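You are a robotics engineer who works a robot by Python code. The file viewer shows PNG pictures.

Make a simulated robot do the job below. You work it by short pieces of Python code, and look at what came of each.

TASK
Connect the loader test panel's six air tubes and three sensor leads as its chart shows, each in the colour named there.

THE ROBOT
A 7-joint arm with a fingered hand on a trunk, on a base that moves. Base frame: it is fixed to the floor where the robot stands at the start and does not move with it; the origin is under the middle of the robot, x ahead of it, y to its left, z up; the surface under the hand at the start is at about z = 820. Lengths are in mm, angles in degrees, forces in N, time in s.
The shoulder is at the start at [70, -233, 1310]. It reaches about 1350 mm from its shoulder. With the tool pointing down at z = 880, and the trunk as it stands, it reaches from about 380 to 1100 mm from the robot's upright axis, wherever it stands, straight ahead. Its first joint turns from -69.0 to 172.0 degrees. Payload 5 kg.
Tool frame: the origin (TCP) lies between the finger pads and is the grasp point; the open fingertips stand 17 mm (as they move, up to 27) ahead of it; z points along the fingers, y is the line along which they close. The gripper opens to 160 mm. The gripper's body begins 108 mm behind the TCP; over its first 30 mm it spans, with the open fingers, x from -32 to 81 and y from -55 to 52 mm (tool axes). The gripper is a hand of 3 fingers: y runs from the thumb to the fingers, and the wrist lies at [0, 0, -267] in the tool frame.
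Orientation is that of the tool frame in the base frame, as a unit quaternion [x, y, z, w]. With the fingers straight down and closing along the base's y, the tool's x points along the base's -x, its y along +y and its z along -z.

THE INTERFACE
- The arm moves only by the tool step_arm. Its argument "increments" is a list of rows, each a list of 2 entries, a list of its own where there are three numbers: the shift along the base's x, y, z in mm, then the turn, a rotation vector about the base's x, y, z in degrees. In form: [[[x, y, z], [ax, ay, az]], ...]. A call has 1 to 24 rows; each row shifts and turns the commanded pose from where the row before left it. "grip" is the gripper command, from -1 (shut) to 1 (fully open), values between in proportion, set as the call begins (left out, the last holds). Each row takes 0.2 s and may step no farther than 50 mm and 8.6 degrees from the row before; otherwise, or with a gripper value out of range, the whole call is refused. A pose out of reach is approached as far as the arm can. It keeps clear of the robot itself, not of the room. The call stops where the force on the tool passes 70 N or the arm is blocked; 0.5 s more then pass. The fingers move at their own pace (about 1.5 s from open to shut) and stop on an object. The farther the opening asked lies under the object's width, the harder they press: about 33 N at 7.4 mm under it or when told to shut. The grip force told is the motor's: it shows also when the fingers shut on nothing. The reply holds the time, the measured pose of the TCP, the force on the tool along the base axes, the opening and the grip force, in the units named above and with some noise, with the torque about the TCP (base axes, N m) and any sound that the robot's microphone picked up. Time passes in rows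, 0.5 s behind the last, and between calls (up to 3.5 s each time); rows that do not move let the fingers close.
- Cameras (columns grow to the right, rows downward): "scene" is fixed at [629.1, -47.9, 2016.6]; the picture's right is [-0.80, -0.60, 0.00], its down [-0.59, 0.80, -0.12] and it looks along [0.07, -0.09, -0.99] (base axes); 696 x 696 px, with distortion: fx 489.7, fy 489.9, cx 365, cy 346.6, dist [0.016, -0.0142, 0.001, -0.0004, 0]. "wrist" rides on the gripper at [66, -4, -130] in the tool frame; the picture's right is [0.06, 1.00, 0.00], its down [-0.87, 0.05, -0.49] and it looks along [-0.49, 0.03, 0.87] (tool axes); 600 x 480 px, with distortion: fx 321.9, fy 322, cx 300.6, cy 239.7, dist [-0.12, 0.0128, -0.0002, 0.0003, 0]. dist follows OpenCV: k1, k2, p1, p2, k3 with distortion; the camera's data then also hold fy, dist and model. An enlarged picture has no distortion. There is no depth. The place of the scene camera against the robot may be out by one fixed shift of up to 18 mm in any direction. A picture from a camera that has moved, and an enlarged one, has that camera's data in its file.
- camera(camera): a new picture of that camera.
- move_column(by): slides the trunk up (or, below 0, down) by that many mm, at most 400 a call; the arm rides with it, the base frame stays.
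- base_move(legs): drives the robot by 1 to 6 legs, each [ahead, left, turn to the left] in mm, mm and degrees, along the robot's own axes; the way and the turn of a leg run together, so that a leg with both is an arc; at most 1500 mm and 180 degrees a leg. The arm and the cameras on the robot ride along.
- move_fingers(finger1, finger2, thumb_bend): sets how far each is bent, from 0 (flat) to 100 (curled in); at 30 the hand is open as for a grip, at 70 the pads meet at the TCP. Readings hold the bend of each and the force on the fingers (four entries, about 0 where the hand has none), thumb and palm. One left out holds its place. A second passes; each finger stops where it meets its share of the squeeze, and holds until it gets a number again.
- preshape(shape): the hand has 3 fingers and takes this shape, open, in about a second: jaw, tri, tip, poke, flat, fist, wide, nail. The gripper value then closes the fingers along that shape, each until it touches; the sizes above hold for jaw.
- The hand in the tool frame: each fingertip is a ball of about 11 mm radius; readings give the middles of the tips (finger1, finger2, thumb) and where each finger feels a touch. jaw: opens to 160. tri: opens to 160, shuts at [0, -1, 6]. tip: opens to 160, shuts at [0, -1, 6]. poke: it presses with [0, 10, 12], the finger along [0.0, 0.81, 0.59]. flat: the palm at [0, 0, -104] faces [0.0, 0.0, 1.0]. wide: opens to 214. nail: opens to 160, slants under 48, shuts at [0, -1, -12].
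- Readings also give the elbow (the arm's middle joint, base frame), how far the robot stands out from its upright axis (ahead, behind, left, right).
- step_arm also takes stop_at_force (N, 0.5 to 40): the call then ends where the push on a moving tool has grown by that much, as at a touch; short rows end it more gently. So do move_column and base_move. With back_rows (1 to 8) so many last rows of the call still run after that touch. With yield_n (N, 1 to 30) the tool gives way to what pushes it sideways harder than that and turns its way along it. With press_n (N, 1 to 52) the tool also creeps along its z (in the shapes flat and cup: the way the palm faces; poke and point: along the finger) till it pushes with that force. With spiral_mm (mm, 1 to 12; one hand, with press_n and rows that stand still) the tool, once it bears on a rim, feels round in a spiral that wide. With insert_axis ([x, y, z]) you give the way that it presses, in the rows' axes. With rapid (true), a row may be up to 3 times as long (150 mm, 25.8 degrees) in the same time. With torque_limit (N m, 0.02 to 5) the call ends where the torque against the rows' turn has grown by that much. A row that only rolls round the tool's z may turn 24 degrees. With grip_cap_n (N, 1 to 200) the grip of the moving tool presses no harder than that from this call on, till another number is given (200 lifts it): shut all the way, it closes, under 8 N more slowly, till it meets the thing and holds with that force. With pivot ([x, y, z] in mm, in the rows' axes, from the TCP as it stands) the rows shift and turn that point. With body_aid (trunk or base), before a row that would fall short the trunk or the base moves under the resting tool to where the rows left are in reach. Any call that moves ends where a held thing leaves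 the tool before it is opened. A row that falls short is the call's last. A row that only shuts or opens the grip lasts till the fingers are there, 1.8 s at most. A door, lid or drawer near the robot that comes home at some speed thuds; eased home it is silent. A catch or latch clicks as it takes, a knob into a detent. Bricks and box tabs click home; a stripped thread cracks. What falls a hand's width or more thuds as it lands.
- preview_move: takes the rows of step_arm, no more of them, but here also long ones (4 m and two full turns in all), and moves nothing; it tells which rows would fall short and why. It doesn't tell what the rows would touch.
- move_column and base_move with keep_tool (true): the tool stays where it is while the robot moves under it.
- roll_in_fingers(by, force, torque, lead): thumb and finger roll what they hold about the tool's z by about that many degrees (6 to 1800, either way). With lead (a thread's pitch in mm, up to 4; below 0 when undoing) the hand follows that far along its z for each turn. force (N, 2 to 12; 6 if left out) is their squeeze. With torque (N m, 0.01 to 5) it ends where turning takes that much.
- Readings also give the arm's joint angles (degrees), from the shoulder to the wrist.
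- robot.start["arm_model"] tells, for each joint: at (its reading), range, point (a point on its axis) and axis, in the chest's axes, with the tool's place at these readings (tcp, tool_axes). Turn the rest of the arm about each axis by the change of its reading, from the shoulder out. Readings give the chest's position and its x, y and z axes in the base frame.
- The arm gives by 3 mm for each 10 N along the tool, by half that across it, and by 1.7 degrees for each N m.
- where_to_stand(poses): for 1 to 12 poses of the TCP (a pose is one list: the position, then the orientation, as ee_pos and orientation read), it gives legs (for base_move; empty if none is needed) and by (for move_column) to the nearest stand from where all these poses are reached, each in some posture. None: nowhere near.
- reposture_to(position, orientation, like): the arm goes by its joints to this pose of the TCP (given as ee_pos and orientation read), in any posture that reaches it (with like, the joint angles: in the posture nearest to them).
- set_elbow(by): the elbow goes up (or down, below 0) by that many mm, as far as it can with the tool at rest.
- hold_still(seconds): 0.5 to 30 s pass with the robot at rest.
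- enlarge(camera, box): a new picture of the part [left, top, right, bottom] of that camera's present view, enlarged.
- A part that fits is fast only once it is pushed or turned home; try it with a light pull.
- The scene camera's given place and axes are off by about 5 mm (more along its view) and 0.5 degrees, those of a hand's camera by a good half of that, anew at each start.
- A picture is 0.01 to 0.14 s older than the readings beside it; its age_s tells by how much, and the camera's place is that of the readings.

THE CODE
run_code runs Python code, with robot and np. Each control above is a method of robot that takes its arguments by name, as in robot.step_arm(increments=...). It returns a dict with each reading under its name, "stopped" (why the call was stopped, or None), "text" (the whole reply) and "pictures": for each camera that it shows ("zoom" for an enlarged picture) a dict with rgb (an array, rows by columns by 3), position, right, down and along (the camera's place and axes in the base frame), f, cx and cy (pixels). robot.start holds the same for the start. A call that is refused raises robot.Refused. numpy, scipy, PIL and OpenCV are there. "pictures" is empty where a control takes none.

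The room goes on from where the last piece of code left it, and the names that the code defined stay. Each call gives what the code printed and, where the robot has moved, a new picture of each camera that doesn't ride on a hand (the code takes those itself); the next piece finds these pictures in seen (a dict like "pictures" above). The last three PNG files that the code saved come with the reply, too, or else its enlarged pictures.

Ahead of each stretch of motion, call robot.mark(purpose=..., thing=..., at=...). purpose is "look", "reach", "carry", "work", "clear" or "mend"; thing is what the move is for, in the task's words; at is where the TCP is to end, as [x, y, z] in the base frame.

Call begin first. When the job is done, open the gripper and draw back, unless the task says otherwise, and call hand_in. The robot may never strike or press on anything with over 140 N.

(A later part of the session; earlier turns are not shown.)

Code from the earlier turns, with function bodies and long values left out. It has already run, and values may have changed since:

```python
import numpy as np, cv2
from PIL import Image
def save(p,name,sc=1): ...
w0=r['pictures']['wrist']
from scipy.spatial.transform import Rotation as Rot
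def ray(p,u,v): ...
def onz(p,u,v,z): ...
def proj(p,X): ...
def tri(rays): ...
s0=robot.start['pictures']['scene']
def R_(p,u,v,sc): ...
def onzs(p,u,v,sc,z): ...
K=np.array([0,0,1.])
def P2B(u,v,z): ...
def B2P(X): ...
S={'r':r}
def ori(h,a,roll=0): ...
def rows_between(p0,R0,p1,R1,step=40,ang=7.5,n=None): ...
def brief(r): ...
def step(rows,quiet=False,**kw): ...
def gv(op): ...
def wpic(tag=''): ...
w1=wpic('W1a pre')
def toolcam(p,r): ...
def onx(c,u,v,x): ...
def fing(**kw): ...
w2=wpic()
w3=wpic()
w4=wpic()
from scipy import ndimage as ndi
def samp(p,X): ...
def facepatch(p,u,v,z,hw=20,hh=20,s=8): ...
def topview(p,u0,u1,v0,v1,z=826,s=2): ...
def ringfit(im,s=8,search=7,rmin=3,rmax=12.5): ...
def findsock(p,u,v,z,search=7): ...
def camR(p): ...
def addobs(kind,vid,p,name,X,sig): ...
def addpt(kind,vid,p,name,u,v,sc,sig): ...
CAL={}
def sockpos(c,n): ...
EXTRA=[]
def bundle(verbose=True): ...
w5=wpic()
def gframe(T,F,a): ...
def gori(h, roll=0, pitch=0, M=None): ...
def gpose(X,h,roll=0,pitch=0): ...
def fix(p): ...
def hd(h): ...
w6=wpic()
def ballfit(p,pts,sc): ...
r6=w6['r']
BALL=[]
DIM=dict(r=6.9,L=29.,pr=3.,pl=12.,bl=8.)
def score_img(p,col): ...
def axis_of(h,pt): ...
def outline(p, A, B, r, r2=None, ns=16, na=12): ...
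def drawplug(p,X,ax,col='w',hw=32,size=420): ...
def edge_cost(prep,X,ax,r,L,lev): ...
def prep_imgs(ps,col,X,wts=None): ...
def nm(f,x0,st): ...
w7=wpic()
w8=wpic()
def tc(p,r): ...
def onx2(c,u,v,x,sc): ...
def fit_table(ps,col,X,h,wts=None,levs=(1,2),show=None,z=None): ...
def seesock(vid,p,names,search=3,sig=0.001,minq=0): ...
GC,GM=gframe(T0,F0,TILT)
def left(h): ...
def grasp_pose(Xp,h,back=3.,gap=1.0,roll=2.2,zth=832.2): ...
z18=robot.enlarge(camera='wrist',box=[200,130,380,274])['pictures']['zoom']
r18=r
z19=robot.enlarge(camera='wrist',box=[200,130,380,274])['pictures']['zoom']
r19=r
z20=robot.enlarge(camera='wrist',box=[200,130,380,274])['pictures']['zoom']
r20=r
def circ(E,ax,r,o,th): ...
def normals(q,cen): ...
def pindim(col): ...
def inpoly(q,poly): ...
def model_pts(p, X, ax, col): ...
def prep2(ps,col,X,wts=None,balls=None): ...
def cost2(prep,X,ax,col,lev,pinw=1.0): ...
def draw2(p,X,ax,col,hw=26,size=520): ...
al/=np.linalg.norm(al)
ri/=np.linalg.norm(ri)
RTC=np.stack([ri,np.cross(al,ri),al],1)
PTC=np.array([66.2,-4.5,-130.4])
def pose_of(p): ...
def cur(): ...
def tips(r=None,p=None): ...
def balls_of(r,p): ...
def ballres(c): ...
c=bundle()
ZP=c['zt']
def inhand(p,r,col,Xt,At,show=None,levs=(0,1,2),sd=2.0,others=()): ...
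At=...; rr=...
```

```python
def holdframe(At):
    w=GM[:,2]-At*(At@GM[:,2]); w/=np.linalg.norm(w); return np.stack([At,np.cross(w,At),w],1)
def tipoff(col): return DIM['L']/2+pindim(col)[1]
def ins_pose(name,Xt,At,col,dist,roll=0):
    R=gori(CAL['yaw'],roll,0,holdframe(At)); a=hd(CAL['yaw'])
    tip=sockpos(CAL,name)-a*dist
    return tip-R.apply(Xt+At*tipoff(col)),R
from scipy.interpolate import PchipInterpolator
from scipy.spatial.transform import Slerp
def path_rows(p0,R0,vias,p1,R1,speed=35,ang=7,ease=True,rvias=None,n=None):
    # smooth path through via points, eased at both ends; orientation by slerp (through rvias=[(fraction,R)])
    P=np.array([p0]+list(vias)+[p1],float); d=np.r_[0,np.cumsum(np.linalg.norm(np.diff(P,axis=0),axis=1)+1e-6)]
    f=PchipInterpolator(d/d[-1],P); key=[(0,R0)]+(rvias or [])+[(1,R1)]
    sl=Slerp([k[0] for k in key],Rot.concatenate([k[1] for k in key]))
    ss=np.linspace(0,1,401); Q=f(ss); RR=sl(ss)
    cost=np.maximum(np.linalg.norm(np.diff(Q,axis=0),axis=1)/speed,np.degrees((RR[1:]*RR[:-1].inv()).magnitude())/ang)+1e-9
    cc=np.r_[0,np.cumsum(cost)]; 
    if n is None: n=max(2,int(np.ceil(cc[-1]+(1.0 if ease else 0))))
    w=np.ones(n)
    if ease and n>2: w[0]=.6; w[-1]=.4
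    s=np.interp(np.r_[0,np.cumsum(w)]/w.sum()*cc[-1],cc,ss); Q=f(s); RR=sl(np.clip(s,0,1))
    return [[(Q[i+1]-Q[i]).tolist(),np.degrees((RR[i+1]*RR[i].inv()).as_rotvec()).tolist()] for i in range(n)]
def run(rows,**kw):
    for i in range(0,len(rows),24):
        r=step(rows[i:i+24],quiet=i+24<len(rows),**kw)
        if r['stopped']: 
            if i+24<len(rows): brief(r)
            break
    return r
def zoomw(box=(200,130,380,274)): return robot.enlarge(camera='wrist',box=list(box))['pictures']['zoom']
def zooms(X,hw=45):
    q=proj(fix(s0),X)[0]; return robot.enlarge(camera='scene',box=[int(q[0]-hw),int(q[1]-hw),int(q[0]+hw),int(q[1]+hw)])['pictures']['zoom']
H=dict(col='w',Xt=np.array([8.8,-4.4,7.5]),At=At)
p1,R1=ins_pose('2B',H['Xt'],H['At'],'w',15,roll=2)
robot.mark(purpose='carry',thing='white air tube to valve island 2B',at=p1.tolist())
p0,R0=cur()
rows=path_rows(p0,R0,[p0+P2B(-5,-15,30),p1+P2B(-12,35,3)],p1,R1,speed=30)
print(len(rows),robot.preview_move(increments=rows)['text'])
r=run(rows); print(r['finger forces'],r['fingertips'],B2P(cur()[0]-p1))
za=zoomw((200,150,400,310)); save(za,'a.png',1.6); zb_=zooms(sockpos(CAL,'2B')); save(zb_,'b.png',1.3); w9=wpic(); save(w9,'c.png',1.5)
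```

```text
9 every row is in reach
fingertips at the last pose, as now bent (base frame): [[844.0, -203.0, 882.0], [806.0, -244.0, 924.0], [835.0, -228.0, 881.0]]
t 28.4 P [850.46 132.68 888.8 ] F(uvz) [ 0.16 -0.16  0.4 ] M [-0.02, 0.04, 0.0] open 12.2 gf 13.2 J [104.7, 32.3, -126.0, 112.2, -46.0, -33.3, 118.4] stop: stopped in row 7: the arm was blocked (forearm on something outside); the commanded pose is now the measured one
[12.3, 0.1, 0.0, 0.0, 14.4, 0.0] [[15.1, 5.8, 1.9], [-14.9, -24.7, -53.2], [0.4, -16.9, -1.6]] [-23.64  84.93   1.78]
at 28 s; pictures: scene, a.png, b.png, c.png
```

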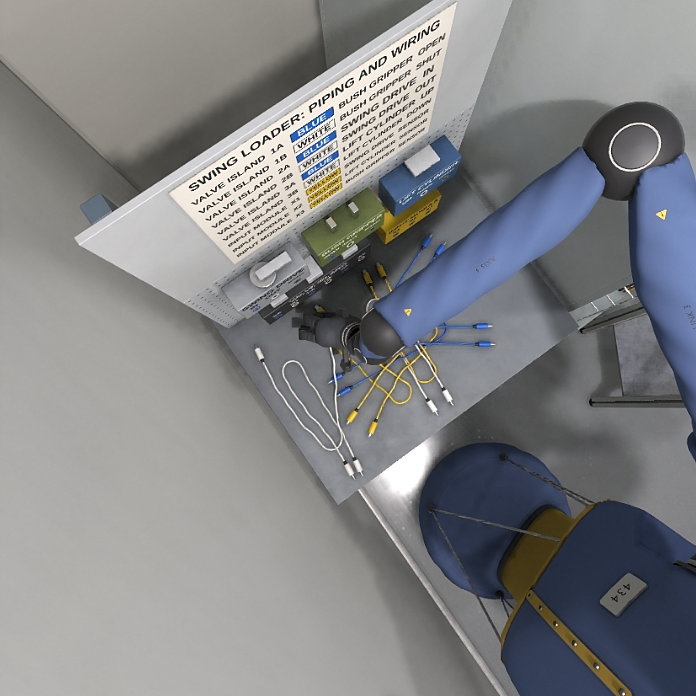

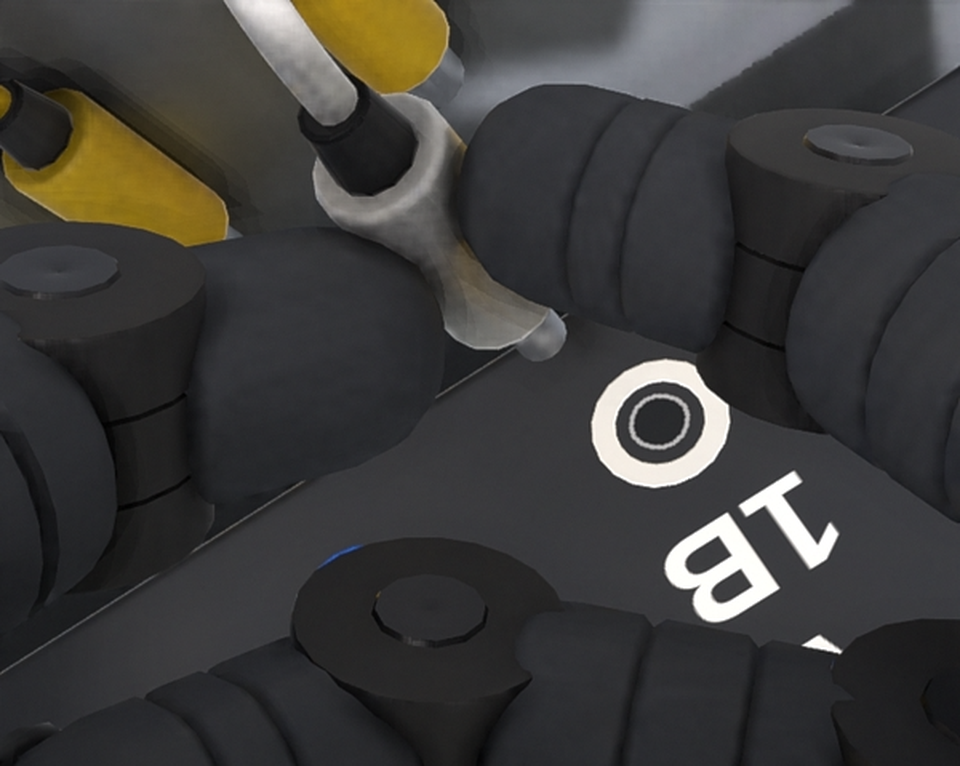

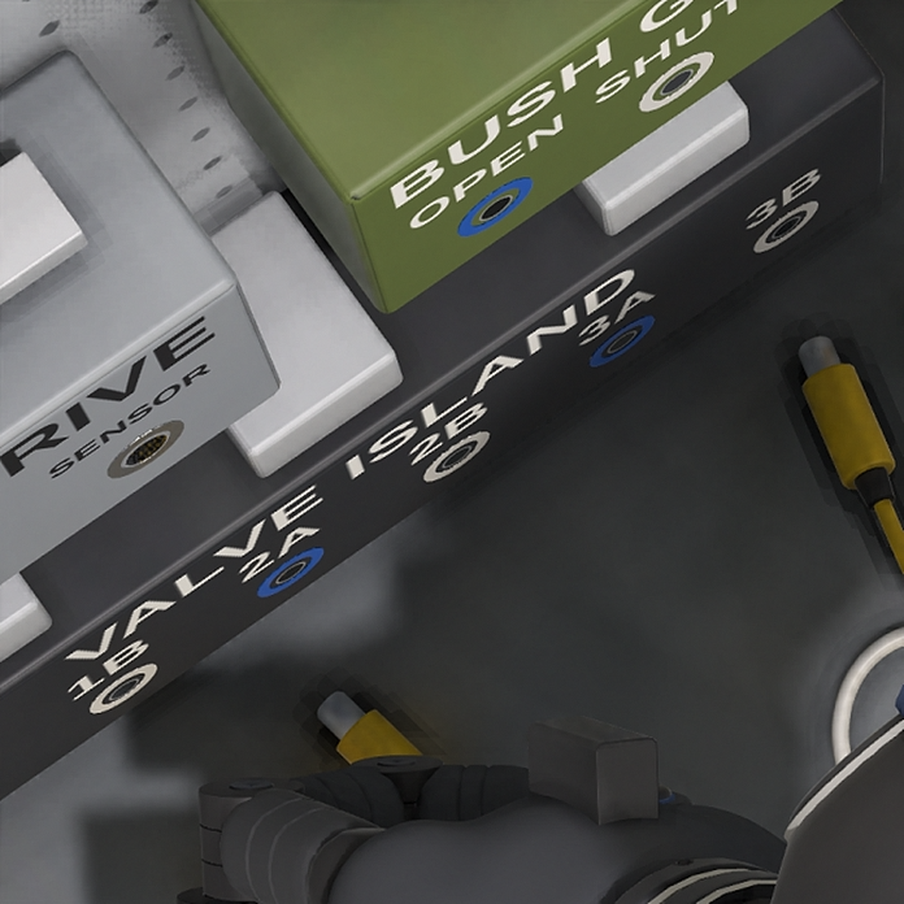

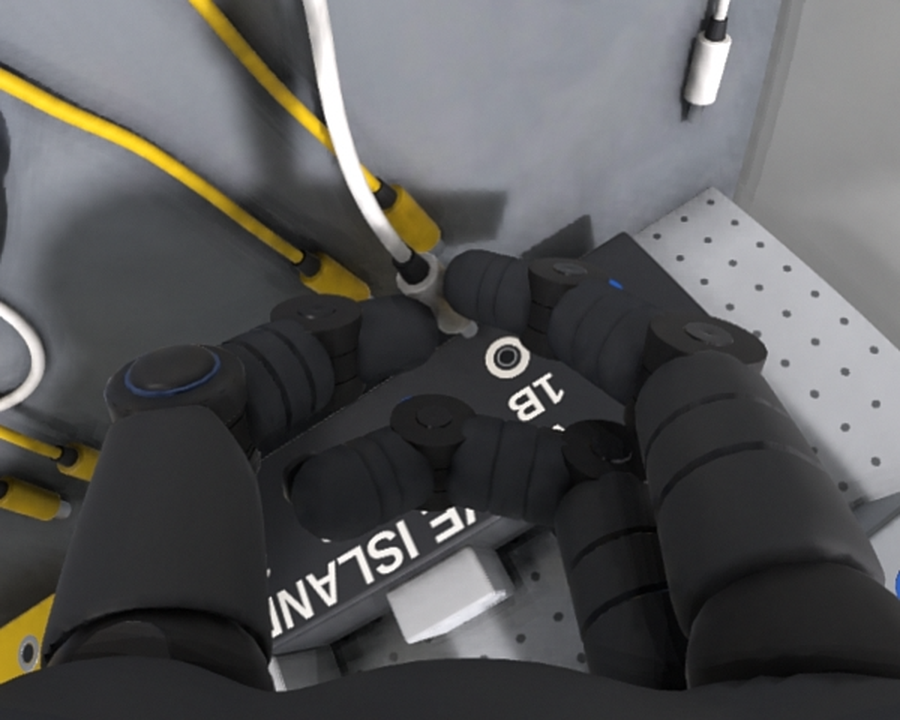

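```python
print(S['r']['text'])
sA=robot.enlarge(camera='scene',box=[420,0,696,276])['pictures']['zoom']; save(sA,'a.png',1.4)
sB=robot.enlarge(camera='scene',box=[470,200,696,426])['pictures']['zoom']; save(sB,'b.png',1.4)
save(s0,'c.png',1.6)
print(B2P(S['r']['elbow']),proj(fix(s0),S['r']['elbow']))
```

```text
clock: 28.4
ee_pos: [851.0, -129.2, 888.8]
orientation: [0.371, 0.874, 0.152, 0.276]
contact_force: [0.1, -0.2, 0.4]
moment: [-0.02, 0.04, 0.0]
opening: 12.2
grip_force: 13.2
shape: fingers
bend: [72.0, 100.0, 65.0]
finger forces: [12.3, 0.1, 0.0, 0.0, 14.4, 0.0]
fingertips: [[15.1, 5.8, 1.9], [-14.9, -24.7, -53.2], [0.4, -16.9, -1.6]]
touch: [[10.6, 0.6, 9.0], -, [7.1, -11.8, 7.8]]
joint angles: [104.7, 32.3, -126.0, 112.2, -46.0, -33.3, 118.4]
elbow: [547.8, -508.1, 1410.7]
joints allow a turn about the tool's z of: [60.0, -300.0]
the forearm leant on something, up to 34 N
trunk travel left (down, up): [-699.0, 241.0]
robot x, y, heading: [1.0, 0.7, -0.1]
stands out: [873.0, 280.0, 280.0, 608.0]
chest position: [6.1, -5.0, 1307.5]
chest axes: [[1.0, -0.0002, -0.0049], [0.0003, 1.0, 0.003], [0.0049, -0.003, 1.0]]
stops so far: 1
stopped in row 7: the arm was blocked (forearm on something outside); the commanded pose is now the measured one
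[ 675.23 -319.86 1410.7 ] [[633.42 159.09]]
at 28 s; pictures: a.png, b.png, c.png
```

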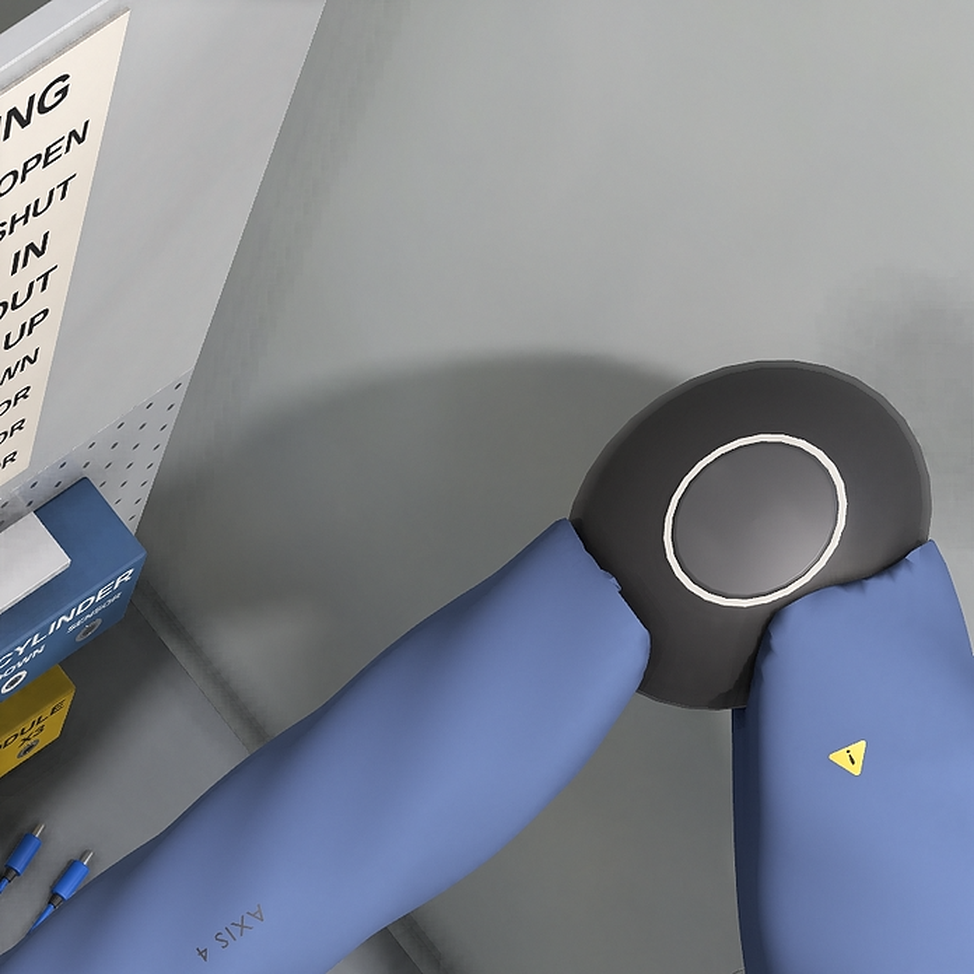

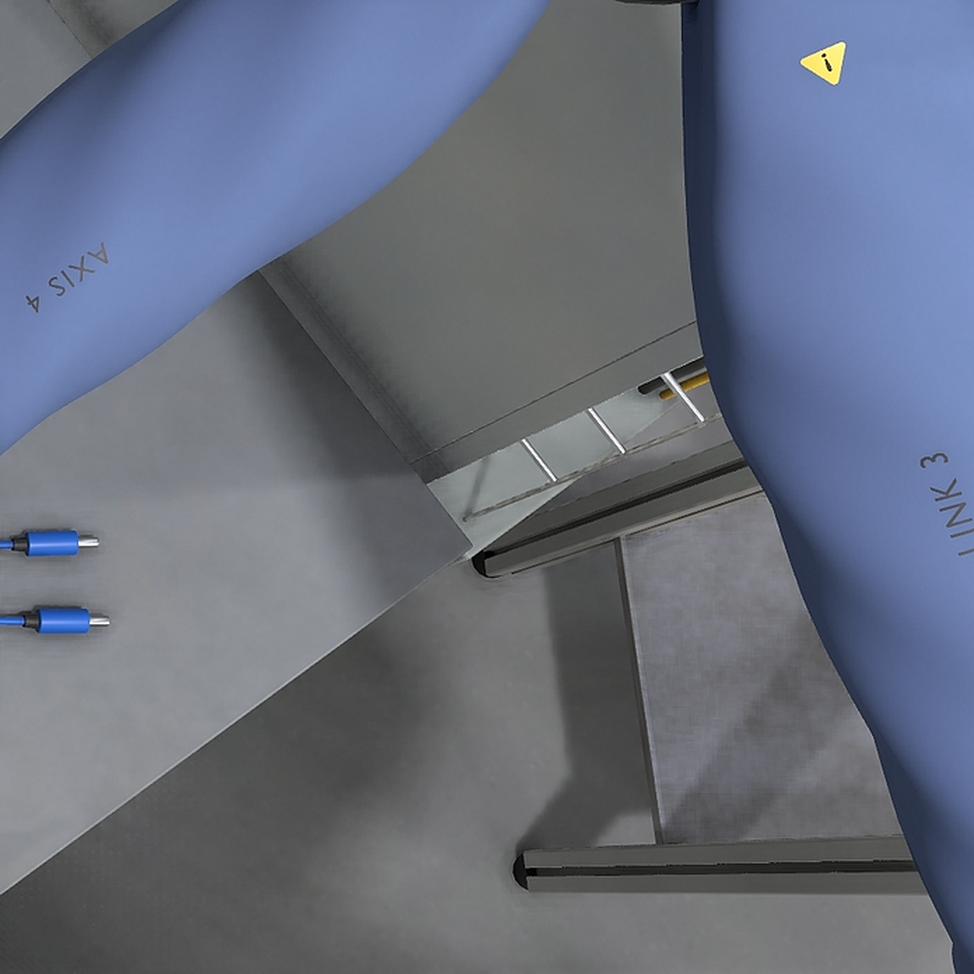

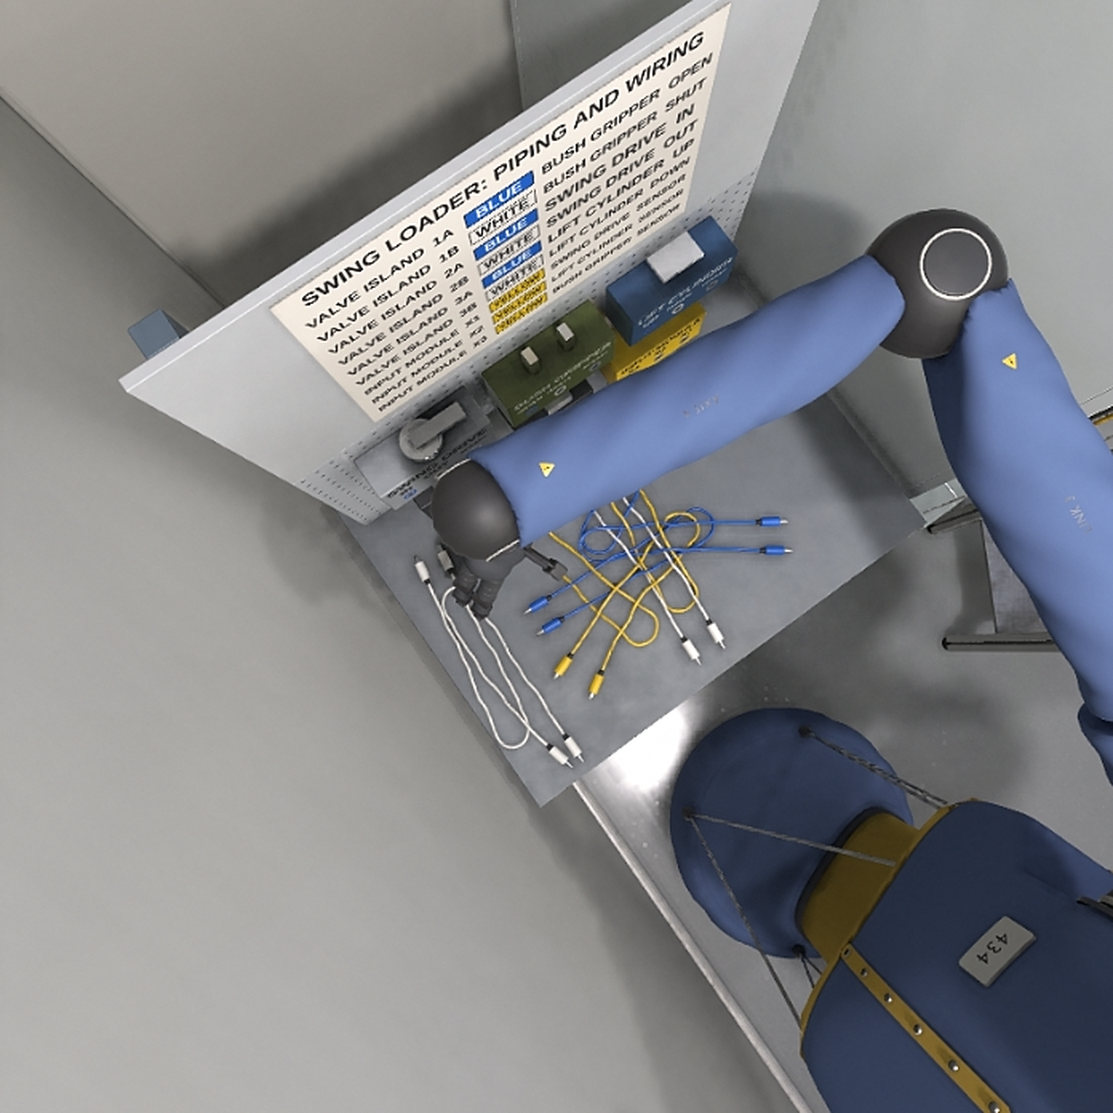

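```python
fs=fix(s0); fB=fix(sB); fA=fix(sA)
print('table corners',[B2P(onz(fs,*q,820)).round() for q in [(338,503),(580,328)]])
print('partition base',[B2P(onzs(fB,*q,1.4,820)).round() for q in [(260,272),(428,484),(468,545)]], B2P(onzs(fA,135,590,1.4,820)))
print('left wall floor',[B2P(onzs(fs,*q,1.6,0)).round() for q in [(574,786),(808,1112),(0,95)]])
print('rack feet',[B2P(onzs(fB,*q,1.4,0)).round() for q in [(480,565),(520,870)]])
AM=robot.start['arm_model']; AT=np.array(AM['at']); PT=np.array(AM['point']); AX=np.array(AM['axis']); AX/=np.linalg.norm(AX,axis=1)[:,None]; RNG=np.array(AM['range'])
TA=np.array(AM['tool_axes']).T; u_,_,vt=np.linalg.svd(TA); TA=u_@vt; TCP0=np.array(AM['tcp'])
def rotm(a,t):
    Kx=np.array([[0,-a[2],a[1]],[a[2],0,-a[0]],[-a[1],a[0],0]]); return np.eye(3)+np.sin(t)*Kx+(1-np.cos(t))*Kx@Kx
def fk(q,ch):
    R=ch[1].copy(); t=ch[0].copy(); P=[];A=[]
    for i in range(7):
        P.append(R@PT[i]+t); A.append(R@AX[i]); Ri=rotm(AX[i],np.radians(q[i]-AT[i])); t=t+R@(PT[i]-Ri@PT[i]); R=R@Ri
    return R@TCP0+t,R@TA,np.array(P),np.array(A)
def chest(r=None):
    r=r or S['r']; M=np.array(r['chest axes']).T; u_,_,vt=np.linalg.svd(M); return np.array(r['chest position'],float),u_@vt
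t,R,P,A=fk(S['r']['joint angles'],chest()); print(t,S['r']['ee_pos'],B2P(P),np.linalg.norm(np.diff(P,axis=0),axis=1))
def jac(t,P,A): return np.vstack([np.cross(A,t-P).T/300,A.T])
def ik(q,p,R,ch,it=40,W=None):
    q=np.array(q,float); Rm=R.as_matrix()
    for _ in range(it):
        t,Rq,P,A=fk(q,ch); e=np.r_[(p-t)/300,Rot.from_matrix(Rm@Rq.T).as_rotvec()]
        if np.linalg.norm(e)<2e-4: return q,True
        J=jac(t,P,A); dq=J.T@np.linalg.solve(J@J.T+1e-4*np.eye(6),e); m=np.abs(dq).max()
        q+=np.degrees(dq*min(1,.35/m))
    return q,False
def sweep(q,p,R,ch,stepd=8,N=120):
    q,ok=ik(q,p,R,ch,100); out=[]
    if not ok: return out
    for sg in (1,-1):
        qq=q.copy(); prev=None; lst=[]
        for i in range(N//2):
            t,Rq,P,A=fk(qq,ch); n=np.linalg.svd(jac(t,P,A))[2][-1]
            n=n*(sg*np.sign(n[2]) if prev is None else np.sign(n@prev)); prev=n
            qq,ok=ik(qq+n*stepd,p,R,ch)
            if not ok: break
            lst.append(qq.copy())
        out=(lst[::-1]+[q]) if sg==1 else out+lst
    return out
def margin(q): 
    q=(np.array(q)+180)%360-180; return np.min(np.minimum(q-RNG[:,0],RNG[:,1]-q))
p,R=cur()
for q in sweep(S['r']['joint angles'],p,R,chest(),N=70)[::2]:
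    print(q.round(),round(margin(q)),B2P(fk(q,chest())[2][3]).round())
```

```text
table corners [array([471., 335., 820.]), array([ 468., -391.,  820.])]
partition base [array([ 669., -392.,  820.]), array([ 514., -393.,  820.]), array([ 473., -390.,  820.])] [ 976.73 -397.81  820.  ]
left wall floor [array([362., 371.,   0.]), array([-571.,  352.,    0.]), array([2821.,  588.,    0.])]
rack feet [array([ 352., -755.,    0.]), array([ 102., -604.,    0.])]
[ 845.83 -127.45  893.34] [851.0, -129.2, 888.8] [[ 110.03 -118.62 1308.07]
 [ 136.44 -202.46 1308.1 ]
 [ 294.88 -246.99 1344.23]
 [ 677.23 -319.67 1411.42]
 [ 695.98   48.18 1197.76]
 [ 696.86   70.42 1106.18]
 [ 727.4    83.28 1062.27]] [ 87.9  168.5  394.95 425.81  94.25  55.  ]
[  36.   -8.   -8.  100. -205.  -79.  170.] -71 [453. -15. 882.]
[  37.   -6.   -9.   99. -193.  -80.  159.] -83 [468. -32. 886.]
[  38.   -4.   -9.   99. -182.  -80.  148.] -94 [478. -49. 888.]
[  38.   -2.   -9.   99. -171.  -80.  137.] -87 [486. -67. 888.]
[  38.    0.   -9.   99. -159.  -79.  126.] -75 [492. -88. 887.]
[  37.    3.  -10.  100. -148.  -78.  116.] -64 [ 497. -113.  885.]
[  37.    7.  -13.  101. -136.  -76.  106.] -52 [ 503. -146.  885.]
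[  37.   11.  -17.  103. -123.  -73.   99.] -39 [ 515. -188.  891.]
[  39.   17.  -24.  104. -112.  -68.   95.] -28 [ 533. -238.  910.]
[  42.   24.  -32.  106. -102.  -63.   94.] -18 [ 557. -287.  943.]
[ 47.  29. -42. 107. -93. -59.  95.] -9 [ 582. -328.  988.]
[ 54.  34. -53. 108. -86. -54.  97.] -2 [ 606. -357. 1040.]
[ 61.  37. -64. 108. -79. -50.  99.] 5 [ 627. -376. 1094.]
[ 69.  39. -75. 109. -73. -46. 102.] 11 [ 645. -386. 1150.]
[ 77.  40. -87. 110. -67. -43. 105.] 17 [ 659. -386. 1206.]
[ 85.  39. -98. 110. -61. -40. 108.] 23 [ 669. -379. 1263.]
[  93.   38. -110.  111.  -55.  -37.  112.] 29 [ 676. -362. 1321.]
[ 101.   34. -121.  111.  -49.  -34.  116.] 26 [ 679. -337. 1379.]
[ 108.   30. -131.  111.  -42.  -31.  120.] 16 [ 676. -300. 1436.]
[ 114.   24. -141.  112.  -34.  -29.  124.] 6 [ 667. -253. 1489.]
[ 118.   17. -151.  112.  -26.  -27.  129.] -4 [ 651. -194. 1536.]
[ 122.    9. -160.  112.  -18.  -25.  135.] -13 [ 628. -127. 1572.]
[ 124.    1. -168.  113.   -9.  -24.  140.] -21 [ 598.  -54. 1594.]
[ 125.   -8. -176.  113.   -0.  -24.  146.] -29 [ 564.   20. 1599.]
[ 125.  -17. -185.  113.    8.  -24.  151.] -28 [ 526.   92. 1588.]
[ 124.  -26. -193.  113.   17.  -25.  157.] -20 [ 487.  157. 1562.]
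[ 121.  -34. -203.  112.   25.  -27.  162.] -11 [ 450.  213. 1523.]
[ 117.  -41. -213.  112.   33.  -28.  166.] -18 [ 416.  256. 1476.]
[ 111.  -47. -224.  112.   40.  -30.  171.] -24 [ 388.  287. 1425.]
[ 104.  -51. -235.  111.   46.  -33.  174.] -28 [ 365.  308. 1375.]
[  96.  -54. -247.  111.   51.  -35.  178.] -31 [ 347.  319. 1328.]
[  87.  -56. -259.  111.   56.  -37.  180.] -33 [ 333.  325. 1282.]
[  78.  -56. -271.  110.   60.  -39.  183.] -33 [ 321.  325. 1239.]
[  69.  -56. -283.  110.   65.  -41.  185.] -33 [ 313.  320. 1195.]
[  61.  -55. -295.  109.   70.  -44.  188.] -32 [ 306.  310. 1150.]
[  53.  -52. -307.  109.   75.  -47.  190.] -29 [ 303.  295. 1103.]
at 28 s; pictures: none, as the robot has not moved
```

```python
hist=[([98.5,27.7,-99.3,96.6,-83.8,6.7,68.6],[102.9,8.0,-120.9,99.4,-74.7,-23.8,116.8]),
([102.9,8.0,-120.9,99.4,-74.7,-23.8,116.8],[98.2,11.7,-120.5,97.5,-68.9,-35.2,134.5]),
([98.2,11.7,-120.5,97.5,-68.9,-35.2,134.5],[96.3,11.4,-120.8,95.4,-68.1,-36.5,135.1]),
([96.1,13.8,-119.7,97.8,-66.1,-39.3,135.5],[96.7,26.0,-122.4,103.4,-38.3,-33.5,103.2]),
([97.2,26.4,-121.9,103.9,-38.8,-33.4,103.4],[104.7,32.3,-126.0,112.2,-46.0,-33.3,118.4])]
ch=chest()
def follow(q,p1,R1,ch,n=12):
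    t,R,_,_=fk(q,ch); R=Rot.from_matrix(R); rv=(R1*R.inv()).as_rotvec(); out=[]
    for s in np.linspace(0,1,n+1)[1:]:
        q,ok=ik(q,t+(p1-t)*s,Rot.from_rotvec(rv*s)*R,ch); out.append(q)
    return out
for a,b in hist:
    t,R,P,_=fk(b,ch); q=follow(np.array(a),t,Rot.from_matrix(R),ch)[-1]
    print(q.round(1),b,B2P(fk(q,ch)[2][3]).round(),B2P(P[3]).round())
```

```text
[  95.    11.8 -109.5   98.   -84.5  -30.5  113.7] [102.9, 8.0, -120.9, 99.4, -74.7, -23.8, 116.8] [ 691. -112. 1344.] [ 676.  -81. 1415.]
[  98.3   11.6 -120.7   97.5  -68.8  -35.1  134.6] [98.2, 11.7, -120.5, 97.5, -68.9, -35.2, 134.5] [ 689. -114. 1370.] [ 689. -114. 1369.]
[  96.5   11.3 -121.1   95.4  -67.9  -36.3  135.3] [96.3, 11.4, -120.8, 95.4, -68.1, -36.5, 135.1] [ 690. -110. 1352.] [ 690. -111. 1350.]
[  96.7   26.  -122.4  103.4  -38.3  -33.5  103.2] [96.7, 26.0, -122.4, 103.4, -38.3, -33.5, 103.2] [ 695. -255. 1349.] [ 695. -254. 1349.]
[ 101.8   34.  -121.6  112.   -48.8  -34.4  116.8] [104.7, 32.3, -126.0, 112.2, -46.0, -33.3, 118.4] [ 678. -333. 1388.] [ 677. -320. 1411.]
at 28 s; pictures: none, as the robot has not moved
```

```python
import time
def clear_pt(X,r):
    u,v,z=B2P(X).T
    dpart=np.where(u>510,v+392,np.hypot(np.maximum(510-u,0),np.maximum(v+392,0)))
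    dleft=362-v
    dpan=np.where(z<1480,965-u,np.hypot(np.maximum(965-u,0),z-1480))
    dbox=np.hypot(np.maximum(910-u,0),np.maximum(z-1115,0))
    dtab=np.hypot(np.maximum(468-u,0),np.maximum(z-820,0))
    return np.min([dpart,dleft,dpan,dbox,dtab],0)-r
def clearance(q,ch):
    t,R,P,A=fk(q,ch); s=np.linspace(0,1,7)[:,None]
    return min(clear_pt(P[3][None],72).min(),clear_pt(P[1]+(P[3]-P[1])*s,68).min(),clear_pt(P[3]+(P[4]-P[3])*s,52).min(),clear_pt(np.array([P[4],P[5]]),50).min(),clear_pt(P[6][None],40).min())
def mkchest(ub,vb,psi,zc):
    Rz=Rot.from_euler('z',psi-17.5,degrees=True).as_matrix(); c=chest(robot.start)
    return P2B(ub,vb,0)+Rz@np.array([6,-3,0])+K*zc,Rz@c[1]
TG={}
for n,rl in (('1A',0),('3A',0),('X1',-10),('X3',-20),('IN',0),('UP',-10),('LS',-20)): TG[n]=ins_pose(n,H['Xt'],H['At'],'w',0,roll=rl)
for n,(u,v,hh) in dict(Y3b=(857,-82,-10),B3=(830,-222,-70),B2=(580,-185,-130),W3=(515,0,178),Y2=(570,170,120),B1=(700,160,85),W2=(510,240,-175)).items():
    TG[n]=grasp_pose(P2B(u,v,ZP),hh-17.5)
def best(p,R,ch,q0):
    b=(-99,None); qs=sweep(q0,p,R,ch,stepd=14,N=26)
    for q in qs:
        q=(q+180)%360-180; sc=min(margin(q)/10,clearance(q,ch)/30)
        if sc>b[0]: b=(sc,q)
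    return b
def seed(q,p,R,ch): return follow(np.array(q,float),p,R,ch,8)[-1]
t0=time.time()
qn=np.array(S['r']['joint angles'])
for cand in [(0,0,17.5,1308),(0,40,17.5,1308),(0,40,45,1308),(-80,40,45,1308),(0,40,70,1308),(-100,40,70,1308),(-100,40,70,1100),(-100,40,70,1500),(-100,40,90,1308)]:
    ch_=mkchest(*cand); out=[]
    for n,(p,R) in TG.items():
        b=best(p,R,ch_,seed(qn,p,R,ch_)); out.append(f'{n}:{b[0]:.1f}')
    print(cand,' '.join(out),round(time.time()-t0))
```

```text
(0, 0, 17.5, 1308) 1A:2.4 3A:-0.4 X1:0.1 X3:0.5 IN:2.2 UP:0.3 LS:0.7 Y3b:0.1 B3:-0.2 B2:0.3 W3:1.5 Y2:0.8 B1:-0.2 W2:-0.7 2
(0, 40, 17.5, 1308) 1A:2.5 3A:-0.3 X1:0.3 X3:0.6 IN:2.3 UP:0.5 LS:0.8 Y3b:0.4 B3:0.0 B2:0.0 W3:1.3 Y2:1.0 B1:0.1 W2:-0.7 3
(0, 40, 45, 1308) 1A:2.1 3A:-1.9 X1:-2.2 X3:-2.0 IN:1.3 UP:-3.2 LS:-2.1 Y3b:-0.2 B3:-4.2 B2:0.1 W3:1.1 Y2:0.4 B1:0.8 W2:-0.8 5
(-80, 40, 45, 1308) 1A:2.2 3A:0.8 X1:-1.1 X3:-1.6 IN:1.5 UP:-1.3 LS:-1.2 Y3b:0.1 B3:-2.9 B2:0.2 W3:0.6 Y2:0.9 B1:0.7 W2:-0.9 6
(0, 40, 70, 1308) 1A:1.9 3A:1.6 X1:1.9 X3:2.0 IN:1.5 UP:0.2 LS:0.2 Y3b:1.8 B3:0.2 B2:0.6 W3:1.2 Y2:1.6 B1:2.2 W2:-1.2 8
(-100, 40, 70, 1308) 1A:3.1 3A:2.5 X1:2.2 X3:2.2 IN:2.7 UP:0.8 LS:0.7 Y3b:2.7 B3:0.9 B2:1.7 W3:2.3 Y2:2.7 B1:3.1 W2:-1.1 10
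(-100, 40, 70, 1100) 1A:2.6 3A:1.0 X1:0.6 X3:0.4 IN:0.9 UP:0.3 LS:0.1 Y3b:0.6 B3:0.9 B2:0.9 W3:1.5 Y2:1.9 B1:1.6 W2:-0.7 11
(-100, 40, 70, 1500) 1A:3.3 3A:3.3 X1:3.3 X3:3.3 IN:3.3 UP:2.6 LS:2.7 Y3b:4.3 B3:1.2 B2:2.5 W3:2.6 Y2:4.1 B1:3.1 W2:-1.5 13
(-100, 40, 90, 1308) 1A:2.2 3A:2.4 X1:1.9 X3:1.3 IN:1.4 UP:0.1 LS:0.1 Y3b:1.6 B3:-1.7 B2:2.0 W3:2.4 Y2:2.9 B1:3.0 W2:-1.1 15
at 28 s; pictures: none, as the robot has not moved
```

```python
def allbest(p,R,ch,qs0):
    b=(-99,None)
    for q0 in qs0:
        c=best(p,R,ch,seed(q0,p,R,ch))
        if c[0]>b[0]: b=c
    return b
t0=time.time()
for cand in [(0,0,17.5,1530),(-150,40,17.5,1530),(-150,40,45,1530),(-50,40,60,1530),(-100,40,70,1500),(-200,40,60,1500),(-200,40,80,1500),(-250,40,45,1400),(-250,40,70,1308)]:
    ch_=mkchest(*cand); out=[]; det=[]
    for n,(p,R) in TG.items():
        b=allbest(p,R,ch_,[qn,[60,60,-70,90,-30,-30,60]]); out.append(f'{n}:{b[0]:.1f}')
        if b[1] is not None: det.append((n,b[1].round(),B2P(fk(b[1],ch_)[2][3]).round()))
    print(cand,' '.join(out),round(time.time()-t0))
    if cand in [(-100,40,70,1500),(-150,40,45,1530)]:
        for d in det: print('   ',*d)
```

```text
(0, 0, 17.5, 1530) 1A:3.3 3A:3.3 X1:3.3 X3:2.0 IN:2.8 UP:0.4 LS:0.7 Y3b:3.3 B3:0.4 B2:0.5 W3:1.6 Y2:1.9 B1:0.7 W2:-0.7 3
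(-150, 40, 17.5, 1530) 1A:3.3 3A:3.3 X1:3.3 X3:3.3 IN:3.6 UP:3.3 LS:2.3 Y3b:3.9 B3:3.8 B2:0.5 W3:1.1 Y2:3.2 B1:1.9 W2:-1.4 6
(-150, 40, 45, 1530) 1A:3.3 3A:3.3 X1:2.6 X3:1.4 IN:3.4 UP:2.0 LS:2.2 Y3b:3.6 B3:2.7 B2:0.8 W3:1.6 Y2:3.0 B1:1.7 W2:-1.1 10
    1A [ 14.  38.  -5.  85. -39. -62.  37.] [ 409. -219. 1111.]
    3A [  2.  25.  31.  91. -41. -64.   6.] [ 280. -216. 1030.]
    X1 [ -6.  33.  34.  90. -44. -62.   7.] [ 275. -316. 1068.]
    X3 [ 81.  17. 127.  90.  27. -32. 158.] [ 566.  155. 1428.]
    IN [  89.   63. -111.   94.  -50.  -33.  106.] [ 607. -218. 1509.]
    UP [-44. 127. -26. 103.  -6. -20. 108.] [ 563. -223. 1742.]
    LS [-42. 125. -31. 101. -10. -21. 102.] [ 558. -247. 1738.]
    Y3b [ -8.  26.  35.  90. -39. -49.   3.] [ 223. -289. 1035.]
    B3 [-14.  38.  18.  92. -12. -79.  50.] [ 262. -376. 1098.]
    B2 [  83.   61. -139.   98.  -74.   -7. -123.] [ 605. -213. 1466.]
    W3 [  79.   57. -128.   90.  -68.   24.  -82.] [ 611. -170. 1445.]
    Y2 [  73.   62. -117.   87.  -38.   32.  -25.] [ 597. -222. 1429.]
    B1 [  79.   66. -130.   83.  -11.   28.   10.] [ 591. -255. 1457.]
    W2 [ 92.  -1. 158.  81.  38.  47. -14.] [ 462.  321. 1515.]
(-50, 40, 60, 1530) 1A:3.3 3A:2.9 X1:3.3 X3:3.2 IN:3.0 UP:2.8 LS:2.8 Y3b:2.3 B3:0.6 B2:1.2 W3:2.4 Y2:3.5 B1:2.1 W2:-1.2 13
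(-100, 40, 70, 1500) 1A:3.3 3A:3.3 X1:3.3 X3:3.3 IN:3.3 UP:2.6 LS:2.7 Y3b:4.3 B3:1.2 B2:2.5 W3:2.6 Y2:4.1 B1:3.1 W2:-1.5 17
    1A [ 36.  93. -81. 103. -27. -37. 106.] [ 673. -159. 1499.]
    3A [ 28. 104. -96. 105.  -2. -30.  99.] [ 646. -210. 1584.]
    X1 [  24.  107. -102.  102.    2.  -28.   95.] [ 638. -216. 1611.]
    X3 [  18.  106. -103.  100.   -0.  -30.   94.] [ 643. -204. 1613.]
    IN [ 60. 100. -86. 111. -48. -36. 110.] [ 650. -215. 1534.]
    UP [  5. 121. -90. 111.   6. -22. 101.] [ 604. -165. 1759.]
    LS [-10. 120. -90. 108.  11. -24. 101.] [ 630. -107. 1747.]
    Y3b [-16. 100. -77. 101.  29. -32.  97.] [ 676. -143. 1557.]
    B3 [  69.  104. -132.  101.  -40.  -42.  160.] [ 621. -269. 1517.]
    B2 [ -36.   96.  -35.  111.  -59.  -10. -118.] [ 685. -123. 1511.]
    W3 [-33.  91. -23. 106. -58.  19. -77.] [ 679. -141. 1478.]
    Y2 [  43.   93. -100.  103.  -21.   28.  -20.] [ 670. -169. 1493.]
    B1 [ 28.  96. -95.  97.   7.  24.  14.] [ 666. -180. 1520.]
    W2 [  97.   60. -155.   99.  -44.   32.  -61.] [ 693.  138. 1503.]
(-200, 40, 60, 1500) 1A:3.3 3A:2.9 X1:3.3 X3:3.3 IN:3.4 UP:3.0 LS:2.9 Y3b:2.5 B3:1.6 B2:0.8 W3:1.6 Y2:3.9 B1:2.9 W2:-1.4 20
(-200, 40, 80, 1500) 1A:3.3 3A:3.3 X1:3.3 X3:3.3 IN:3.7 UP:3.2 LS:3.5 Y3b:4.5 B3:1.3 B2:4.1 W3:4.6 Y2:4.8 B1:3.1 W2:-1.6 24
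(-250, 40, 45, 1400) 1A:3.3 3A:3.3 X1:2.5 X3:2.1 IN:2.8 UP:2.1 LS:1.9 Y3b:2.9 B3:3.0 B2:0.9 W3:1.2 Y2:3.0 B1:1.8 W2:-0.7 27
(-250, 40, 70, 1308) 1A:3.3 3A:3.2 X1:2.9 X3:2.9 IN:3.5 UP:2.0 LS:1.8 Y3b:3.2 B3:2.0 B2:2.9 W3:3.1 Y2:4.2 B1:3.1 W2:-0.7 30
at 28 s; pictures: none, as the robot has not moved
```

```python
def followH(q,h0,h1,p1,R1,ch,n=6):
    # turn mainly about z by (h1-h0), rest by slerp
    t,R,_,_=fk(q,ch); R=Rot.from_matrix(R); Rz=Rot.from_euler('z',h1-h0,degrees=True); rv=((Rz*R).inv()*R1).as_rotvec(); out=[]
    n=max(n,int(abs(h1-h0)/15))
    for s in np.linspace(0,1,n+1)[1:]:
        q,ok=ik(q,t+(p1-t)*s,Rot.from_euler('z',(h1-h0)*s,degrees=True)*R*Rot.from_rotvec(rv*s),ch); out.append(q)
    return out
def INS(n,rl=0): return (n,0,)+ins_pose(n,H['Xt'],H['At'],'w',0,roll=rl)
def PK(n,u,v,hh): return (n,hh)+grasp_pose(P2B(u,v,ZP),hh-17.5)
SEQ=[INS('2B'),PK('B3b',820,-228,-70),INS('3A'),PK('B3a',850,-217,-70),INS('UP',-5),PK('Y3b',857,-82,-10),INS('X3',-20),PK('Y1a',857,97,10),INS('X2',-15),PK('Y2',570,170,120),INS('X1',-15),PK('Y3a',862,-43,-15),INS('LS',-20),PK('W3',515,0,178),INS('3B'),PK('B2',580,-185,230),INS('2A'),PK('B1',700,160,85),INS('1A'),PK('W2',520,180,180),INS('1B'),PK('W1b',850,277,0),INS('OUT'),PK('B2',620,-200,230),INS('IN'),PK('W3',515,-30,178),INS('DOWN',-10)]
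def simseq(q,ch,verbose=False):
    h=0; mm=99; mc=999; worst=None
    for n,hh,p,R in SEQ:
        qs=followH(q,h,hh,p,R,ch); q=qs[-1]; h=hh
        m=min(margin(x) for x in qs); c_=min(clearance(x,ch) for x in qs)
        if verbose: print(n,q.round(),round(m),round(c_),B2P(fk(q,ch)[2][3]).round())
        if min(m/10,c_/30)<min(mm/10,mc/30): worst=n
        mm=min(mm,m); mc=min(mc,c_)
    return round(mm),round(mc),worst
def simbase(q,c0,c1,n=12):
    t,R,_,_=fk(q,mkchest(*c0)); R=Rot.from_matrix(R); out=[]
    for s in np.linspace(0,1,n+1)[1:]:
        ch_=mkchest(*(np.array(c0)+(np.array(c1)-np.array(c0))*s)); q,ok=ik(q,t,R,ch_); out.append((q,margin(q),clearance(q,ch_),fk(q,ch_)[2][3]))
    return out
c0=(0,0,17.5,1308); print('now',clearance(qn,mkchest(*c0)))
t0=time.time()
for cand in [(-100,30,70,1500),(-200,30,60,1500),(-200,30,80,1500),(-200,30,80,1308),(-250,30,70,1308),(-250,30,90,1308),(-250,30,90,1450),(-300,30,90,1308),(-300,30,70,1308),(-300,30,70,1450)]:
    o=simbase(qn,c0,cand); q=o[-1][0]; ch_=mkchest(*cand)
    print(cand,'move',round(min(x[1] for x in o)),round(min(x[2] for x in o)),q.round(),B2P(o[-1][3]).round(),simseq(q,ch_),round(time.time()-t0))
    t,R,_,_=fk(q,ch_); qs=sweep(q,t,Rot.from_matrix(R),ch_,stepd=15,N=20)
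    for qq in qs[::2]:
        if margin(qq)>5 and clearance(qq,ch_)>60: print('     ',qq.round(),B2P(fk(qq,ch_)[2][3]).round(),simseq(qq,ch_))
```

```text
now 2.3790462092446774
(-100, 30, 70, 1500) move 2 -2 [ 105.  110. -143.  110.  -20.  -39.   78.] [ 590. -316. 1427.] (-3, -88, 'LS') 1
      [-10. 102. -55. 110.  -1. -37. 100.] [ 677. -141. 1580.] (-23, -13, 'B2')
      [ 13. 100. -73. 110.  -4. -37.  96.] [ 667. -179. 1560.] (-19, -11, 'B2')
      [ 36.  99. -93. 110.  -7. -37.  93.] [ 657. -207. 1543.] (-15, -11, 'B2')
      [  59.  100. -112.  110.  -10.  -37.   90.] [ 646. -234. 1522.] (-10, -46, 'UP')
(-200, 30, 60, 1500) move 2 4 [ 102.   86. -145.   96.  -18.  -28.   88.] [ 552. -250. 1482.] (-10, -54, 'W3') 7
      [  82.   87. -123.   96.  -19.  -29.   87.] [ 547. -259. 1472.] (-17, -56, 'W3')
(-200, 30, 80, 1500) move 4 -7 [ 106.  123. -135.   98.  -24.  -29.   70.] [ 474. -286. 1399.] (-32, -174, 'W2') 9
      [ 124.  134. -131.   97.  -36.  -35.   55.] [ 404. -305. 1271.] (-6, -29, 'W3')
      [  84.  113. -131.   98.  -13.  -26.   83.] [ 527. -225. 1495.] (-26, -173, 'W2')
      [  61.  107. -119.   98.   -5.  -25.   92.] [ 557. -160. 1550.] (-27, -82, 'B2')
      [  37.  104. -104.   98.    1.  -25.   99.] [ 573. -107. 1579.] (-27, -84, 'B2')
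      [ 13. 104. -87.  98.   6. -25. 104.] [ 583.  -58. 1596.] (-27, -83, 'B2')
      [-11. 105. -71.  98.  11. -25. 109.] [ 590.   -5. 1608.] (-12, -13, 'B2')
(-200, 30, 80, 1308) move 9 -51 [ 121.  133. -109.  106.  -64.  -36.   70.] [ 418. -313. 1116.] (-32, -35, 'B2') 16
      [ 51. 121. -94. 109. -21. -20.  95.] [ 496. -229. 1472.] (-14, -80, 'B2')
      [ 26. 121. -86. 109.  -8. -18. 103.] [ 513. -140. 1543.] (-22, -107, 'B2')
      [  2. 123. -78. 109.   5. -18. 111.] [ 523.  -30. 1585.] (-26, -114, 'B2')
(-250, 30, 70, 1308) move 9 -33 [ 125.  116. -121.   99.  -58.  -32.   72.] [ 421. -320. 1167.] (-30, -41, 'B2') 21
      [  5. 115. -58. 102. -13. -15. 104.] [ 484. -160. 1517.] (-32, -98, 'B2')
      [ 29. 110. -69. 102. -23. -17.  96.] [ 476. -230. 1458.] (-24, -84, 'B2')
      [ 147.  124. -125.   98.  -70.  -41.   63.] [ 396. -280. 1052.] (-64, -29, 'B2')
(-250, 30, 90, 1308) move 5 -49 [ 118.  142. -100.   98.  -62.  -32.   61.] [ 361. -266. 1109.] (-31, -13, 'B2') 26
      [ 118.  142. -100.   98.  -62.  -32.   61.] [ 361. -266. 1109.] (-31, -13, 'B2')
      [  97.  138. -104.   99.  -47.  -23.   71.] [ 387. -287. 1249.] (-12, -11, 'W3')
      [  76.  133. -107.  101.  -31.  -16.   82.] [ 417. -251. 1383.] (-7, -36, 'B2')
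      [  55.  129. -107.  101.  -15.  -12.   94.] [ 443. -170. 1487.] (-20, -70, 'B2')
      [  32.  125. -104.  102.    1.  -11.  105.] [ 464.  -62. 1551.] (-36, -121, 'W2')
      [  9. 122. -98. 101.  15. -12. 115.] [ 476.   54. 1574.] (-96, -23, 'B2')
(-250, 30, 90, 1450) move 6 -29 [ 108.  138. -120.   92.  -35.  -25.   62.] [ 385. -269. 1313.] (-21, -11, 'B2') 33
      [ 108.  138. -120.   92.  -35.  -25.   62.] [ 385. -269. 1313.] (-21, -11, 'B2')
      [  89.  129. -125.   93.  -21.  -19.   76.] [ 439. -229. 1435.] (-32, -93, '2A')
      [  68.  120. -125.   94.   -7.  -17.   90.] [ 483. -147. 1526.] (-74, -163, 'W2')
      [  45.  114. -119.   94.    5.  -16.  102.] [ 510.  -52. 1575.] (-74, -163, 'W2')
      [  21.  110. -108.   94.   14.  -18.  111.] [ 523.   32. 1592.] (-74, -163, 'W2')
      [ -3. 108. -94.  93.  22. -19. 119.] [ 527.  104. 1591.] (-73, -163, 'B2')
(-300, 30, 90, 1308) move 9 -41 [ 118.  138. -100.   90.  -60.  -30.   57.] [ 336. -244. 1118.] (-110, -45, 'DOWN') 41
      [138. 140. -93.  88. -73. -43.  46.] [ 319. -174. 1004.] (-43, -18, 'W3')
      [ 118.  138. -100.   90.  -60.  -30.   57.] [ 336. -244. 1118.] (-110, -45, 'DOWN')
      [  98.  134. -104.   92.  -46.  -19.   68.] [ 360. -262. 1249.] (-7, -11, 'W3')
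      [  77.  130. -107.   93.  -31.  -12.   80.] [ 385. -229. 1373.] (-14, -60, 'B2')
      [  55.  126. -107.   94.  -15.   -8.   93.] [ 408. -155. 1471.] (-95, -69, 'IN')
      [  33.  123. -104.   94.   -0.   -7.  105.] [ 425.  -56. 1531.] (-70, -84, '2A')
      [ 10. 120. -99.  94.  14.  -8. 116.] [ 437.   51. 1554.] (-66, -85, 'B2')
(-300, 30, 70, 1308) move 9 -18 [ 126.  113. -123.   92.  -55.  -28.   68.] [ 391. -299. 1182.] (-96, -33, '2A') 50
      [  6. 112. -56.  95. -15. -11. 101.] [ 443. -163. 1491.] (-46, -76, 'B2')
      [ 29. 108. -68.  95. -25. -13.  93.] [ 436. -222. 1435.] (-32, -78, 'B2')
      [ 53. 106. -82.  94. -32. -15.  87.] [ 428. -259. 1383.] (-22, -62, 'B2')
      [ 78. 106. -98.  94. -39. -18.  82.] [ 419. -282. 1329.] (-25, -13, 'W2')
      [ 102.  108. -112.   93.  -46.  -22.   76.] [ 407. -298. 1266.] (-19, -25, 'W2')
      [ 126.  113. -123.   92.  -55.  -28.   68.] [ 391. -299. 1182.] (-96, -33, '2A')
      [ 148.  121. -127.   90.  -65.  -38.   59.] [ 369. -267. 1075.] (-96, -29, 'W2')
(-300, 30, 70, 1450) move 5 3 [ 112.  104. -139.   87.  -29.  -21.   75.] [ 426. -262. 1381.] (-33, -91, 'B2') 58
      [ -4. 100. -51.  88. -10. -15.  97.] [ 476. -149. 1521.] (-72, -83, 'W1b')
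      [ 20.  98. -69.  88. -14. -16.  93.] [ 468. -178. 1498.] (-72, -84, 'W1b')
      [ 43.  98. -88.  87. -17. -16.  89.] [ 462. -198. 1478.] (-72, -84, 'W1b')
      [  66.   98. -106.   87.  -20.  -17.   86.] [ 455. -216. 1458.] (-72, -84, 'W1b')
      [  89.  100. -124.   87.  -23.  -19.   82.] [ 445. -236. 1431.] (-38, -16, 'B2')
      [ 112.  104. -139.   87.  -29.  -21.   75.] [ 426. -262. 1381.] (-33, -91, 'B2')
      [ 151.  126. -139.   85.  -48.  -37.   47.] [ 340. -264. 1168.] (-114, -84, 'W3')
at 28 s; pictures: none, as the robot has not moved
```

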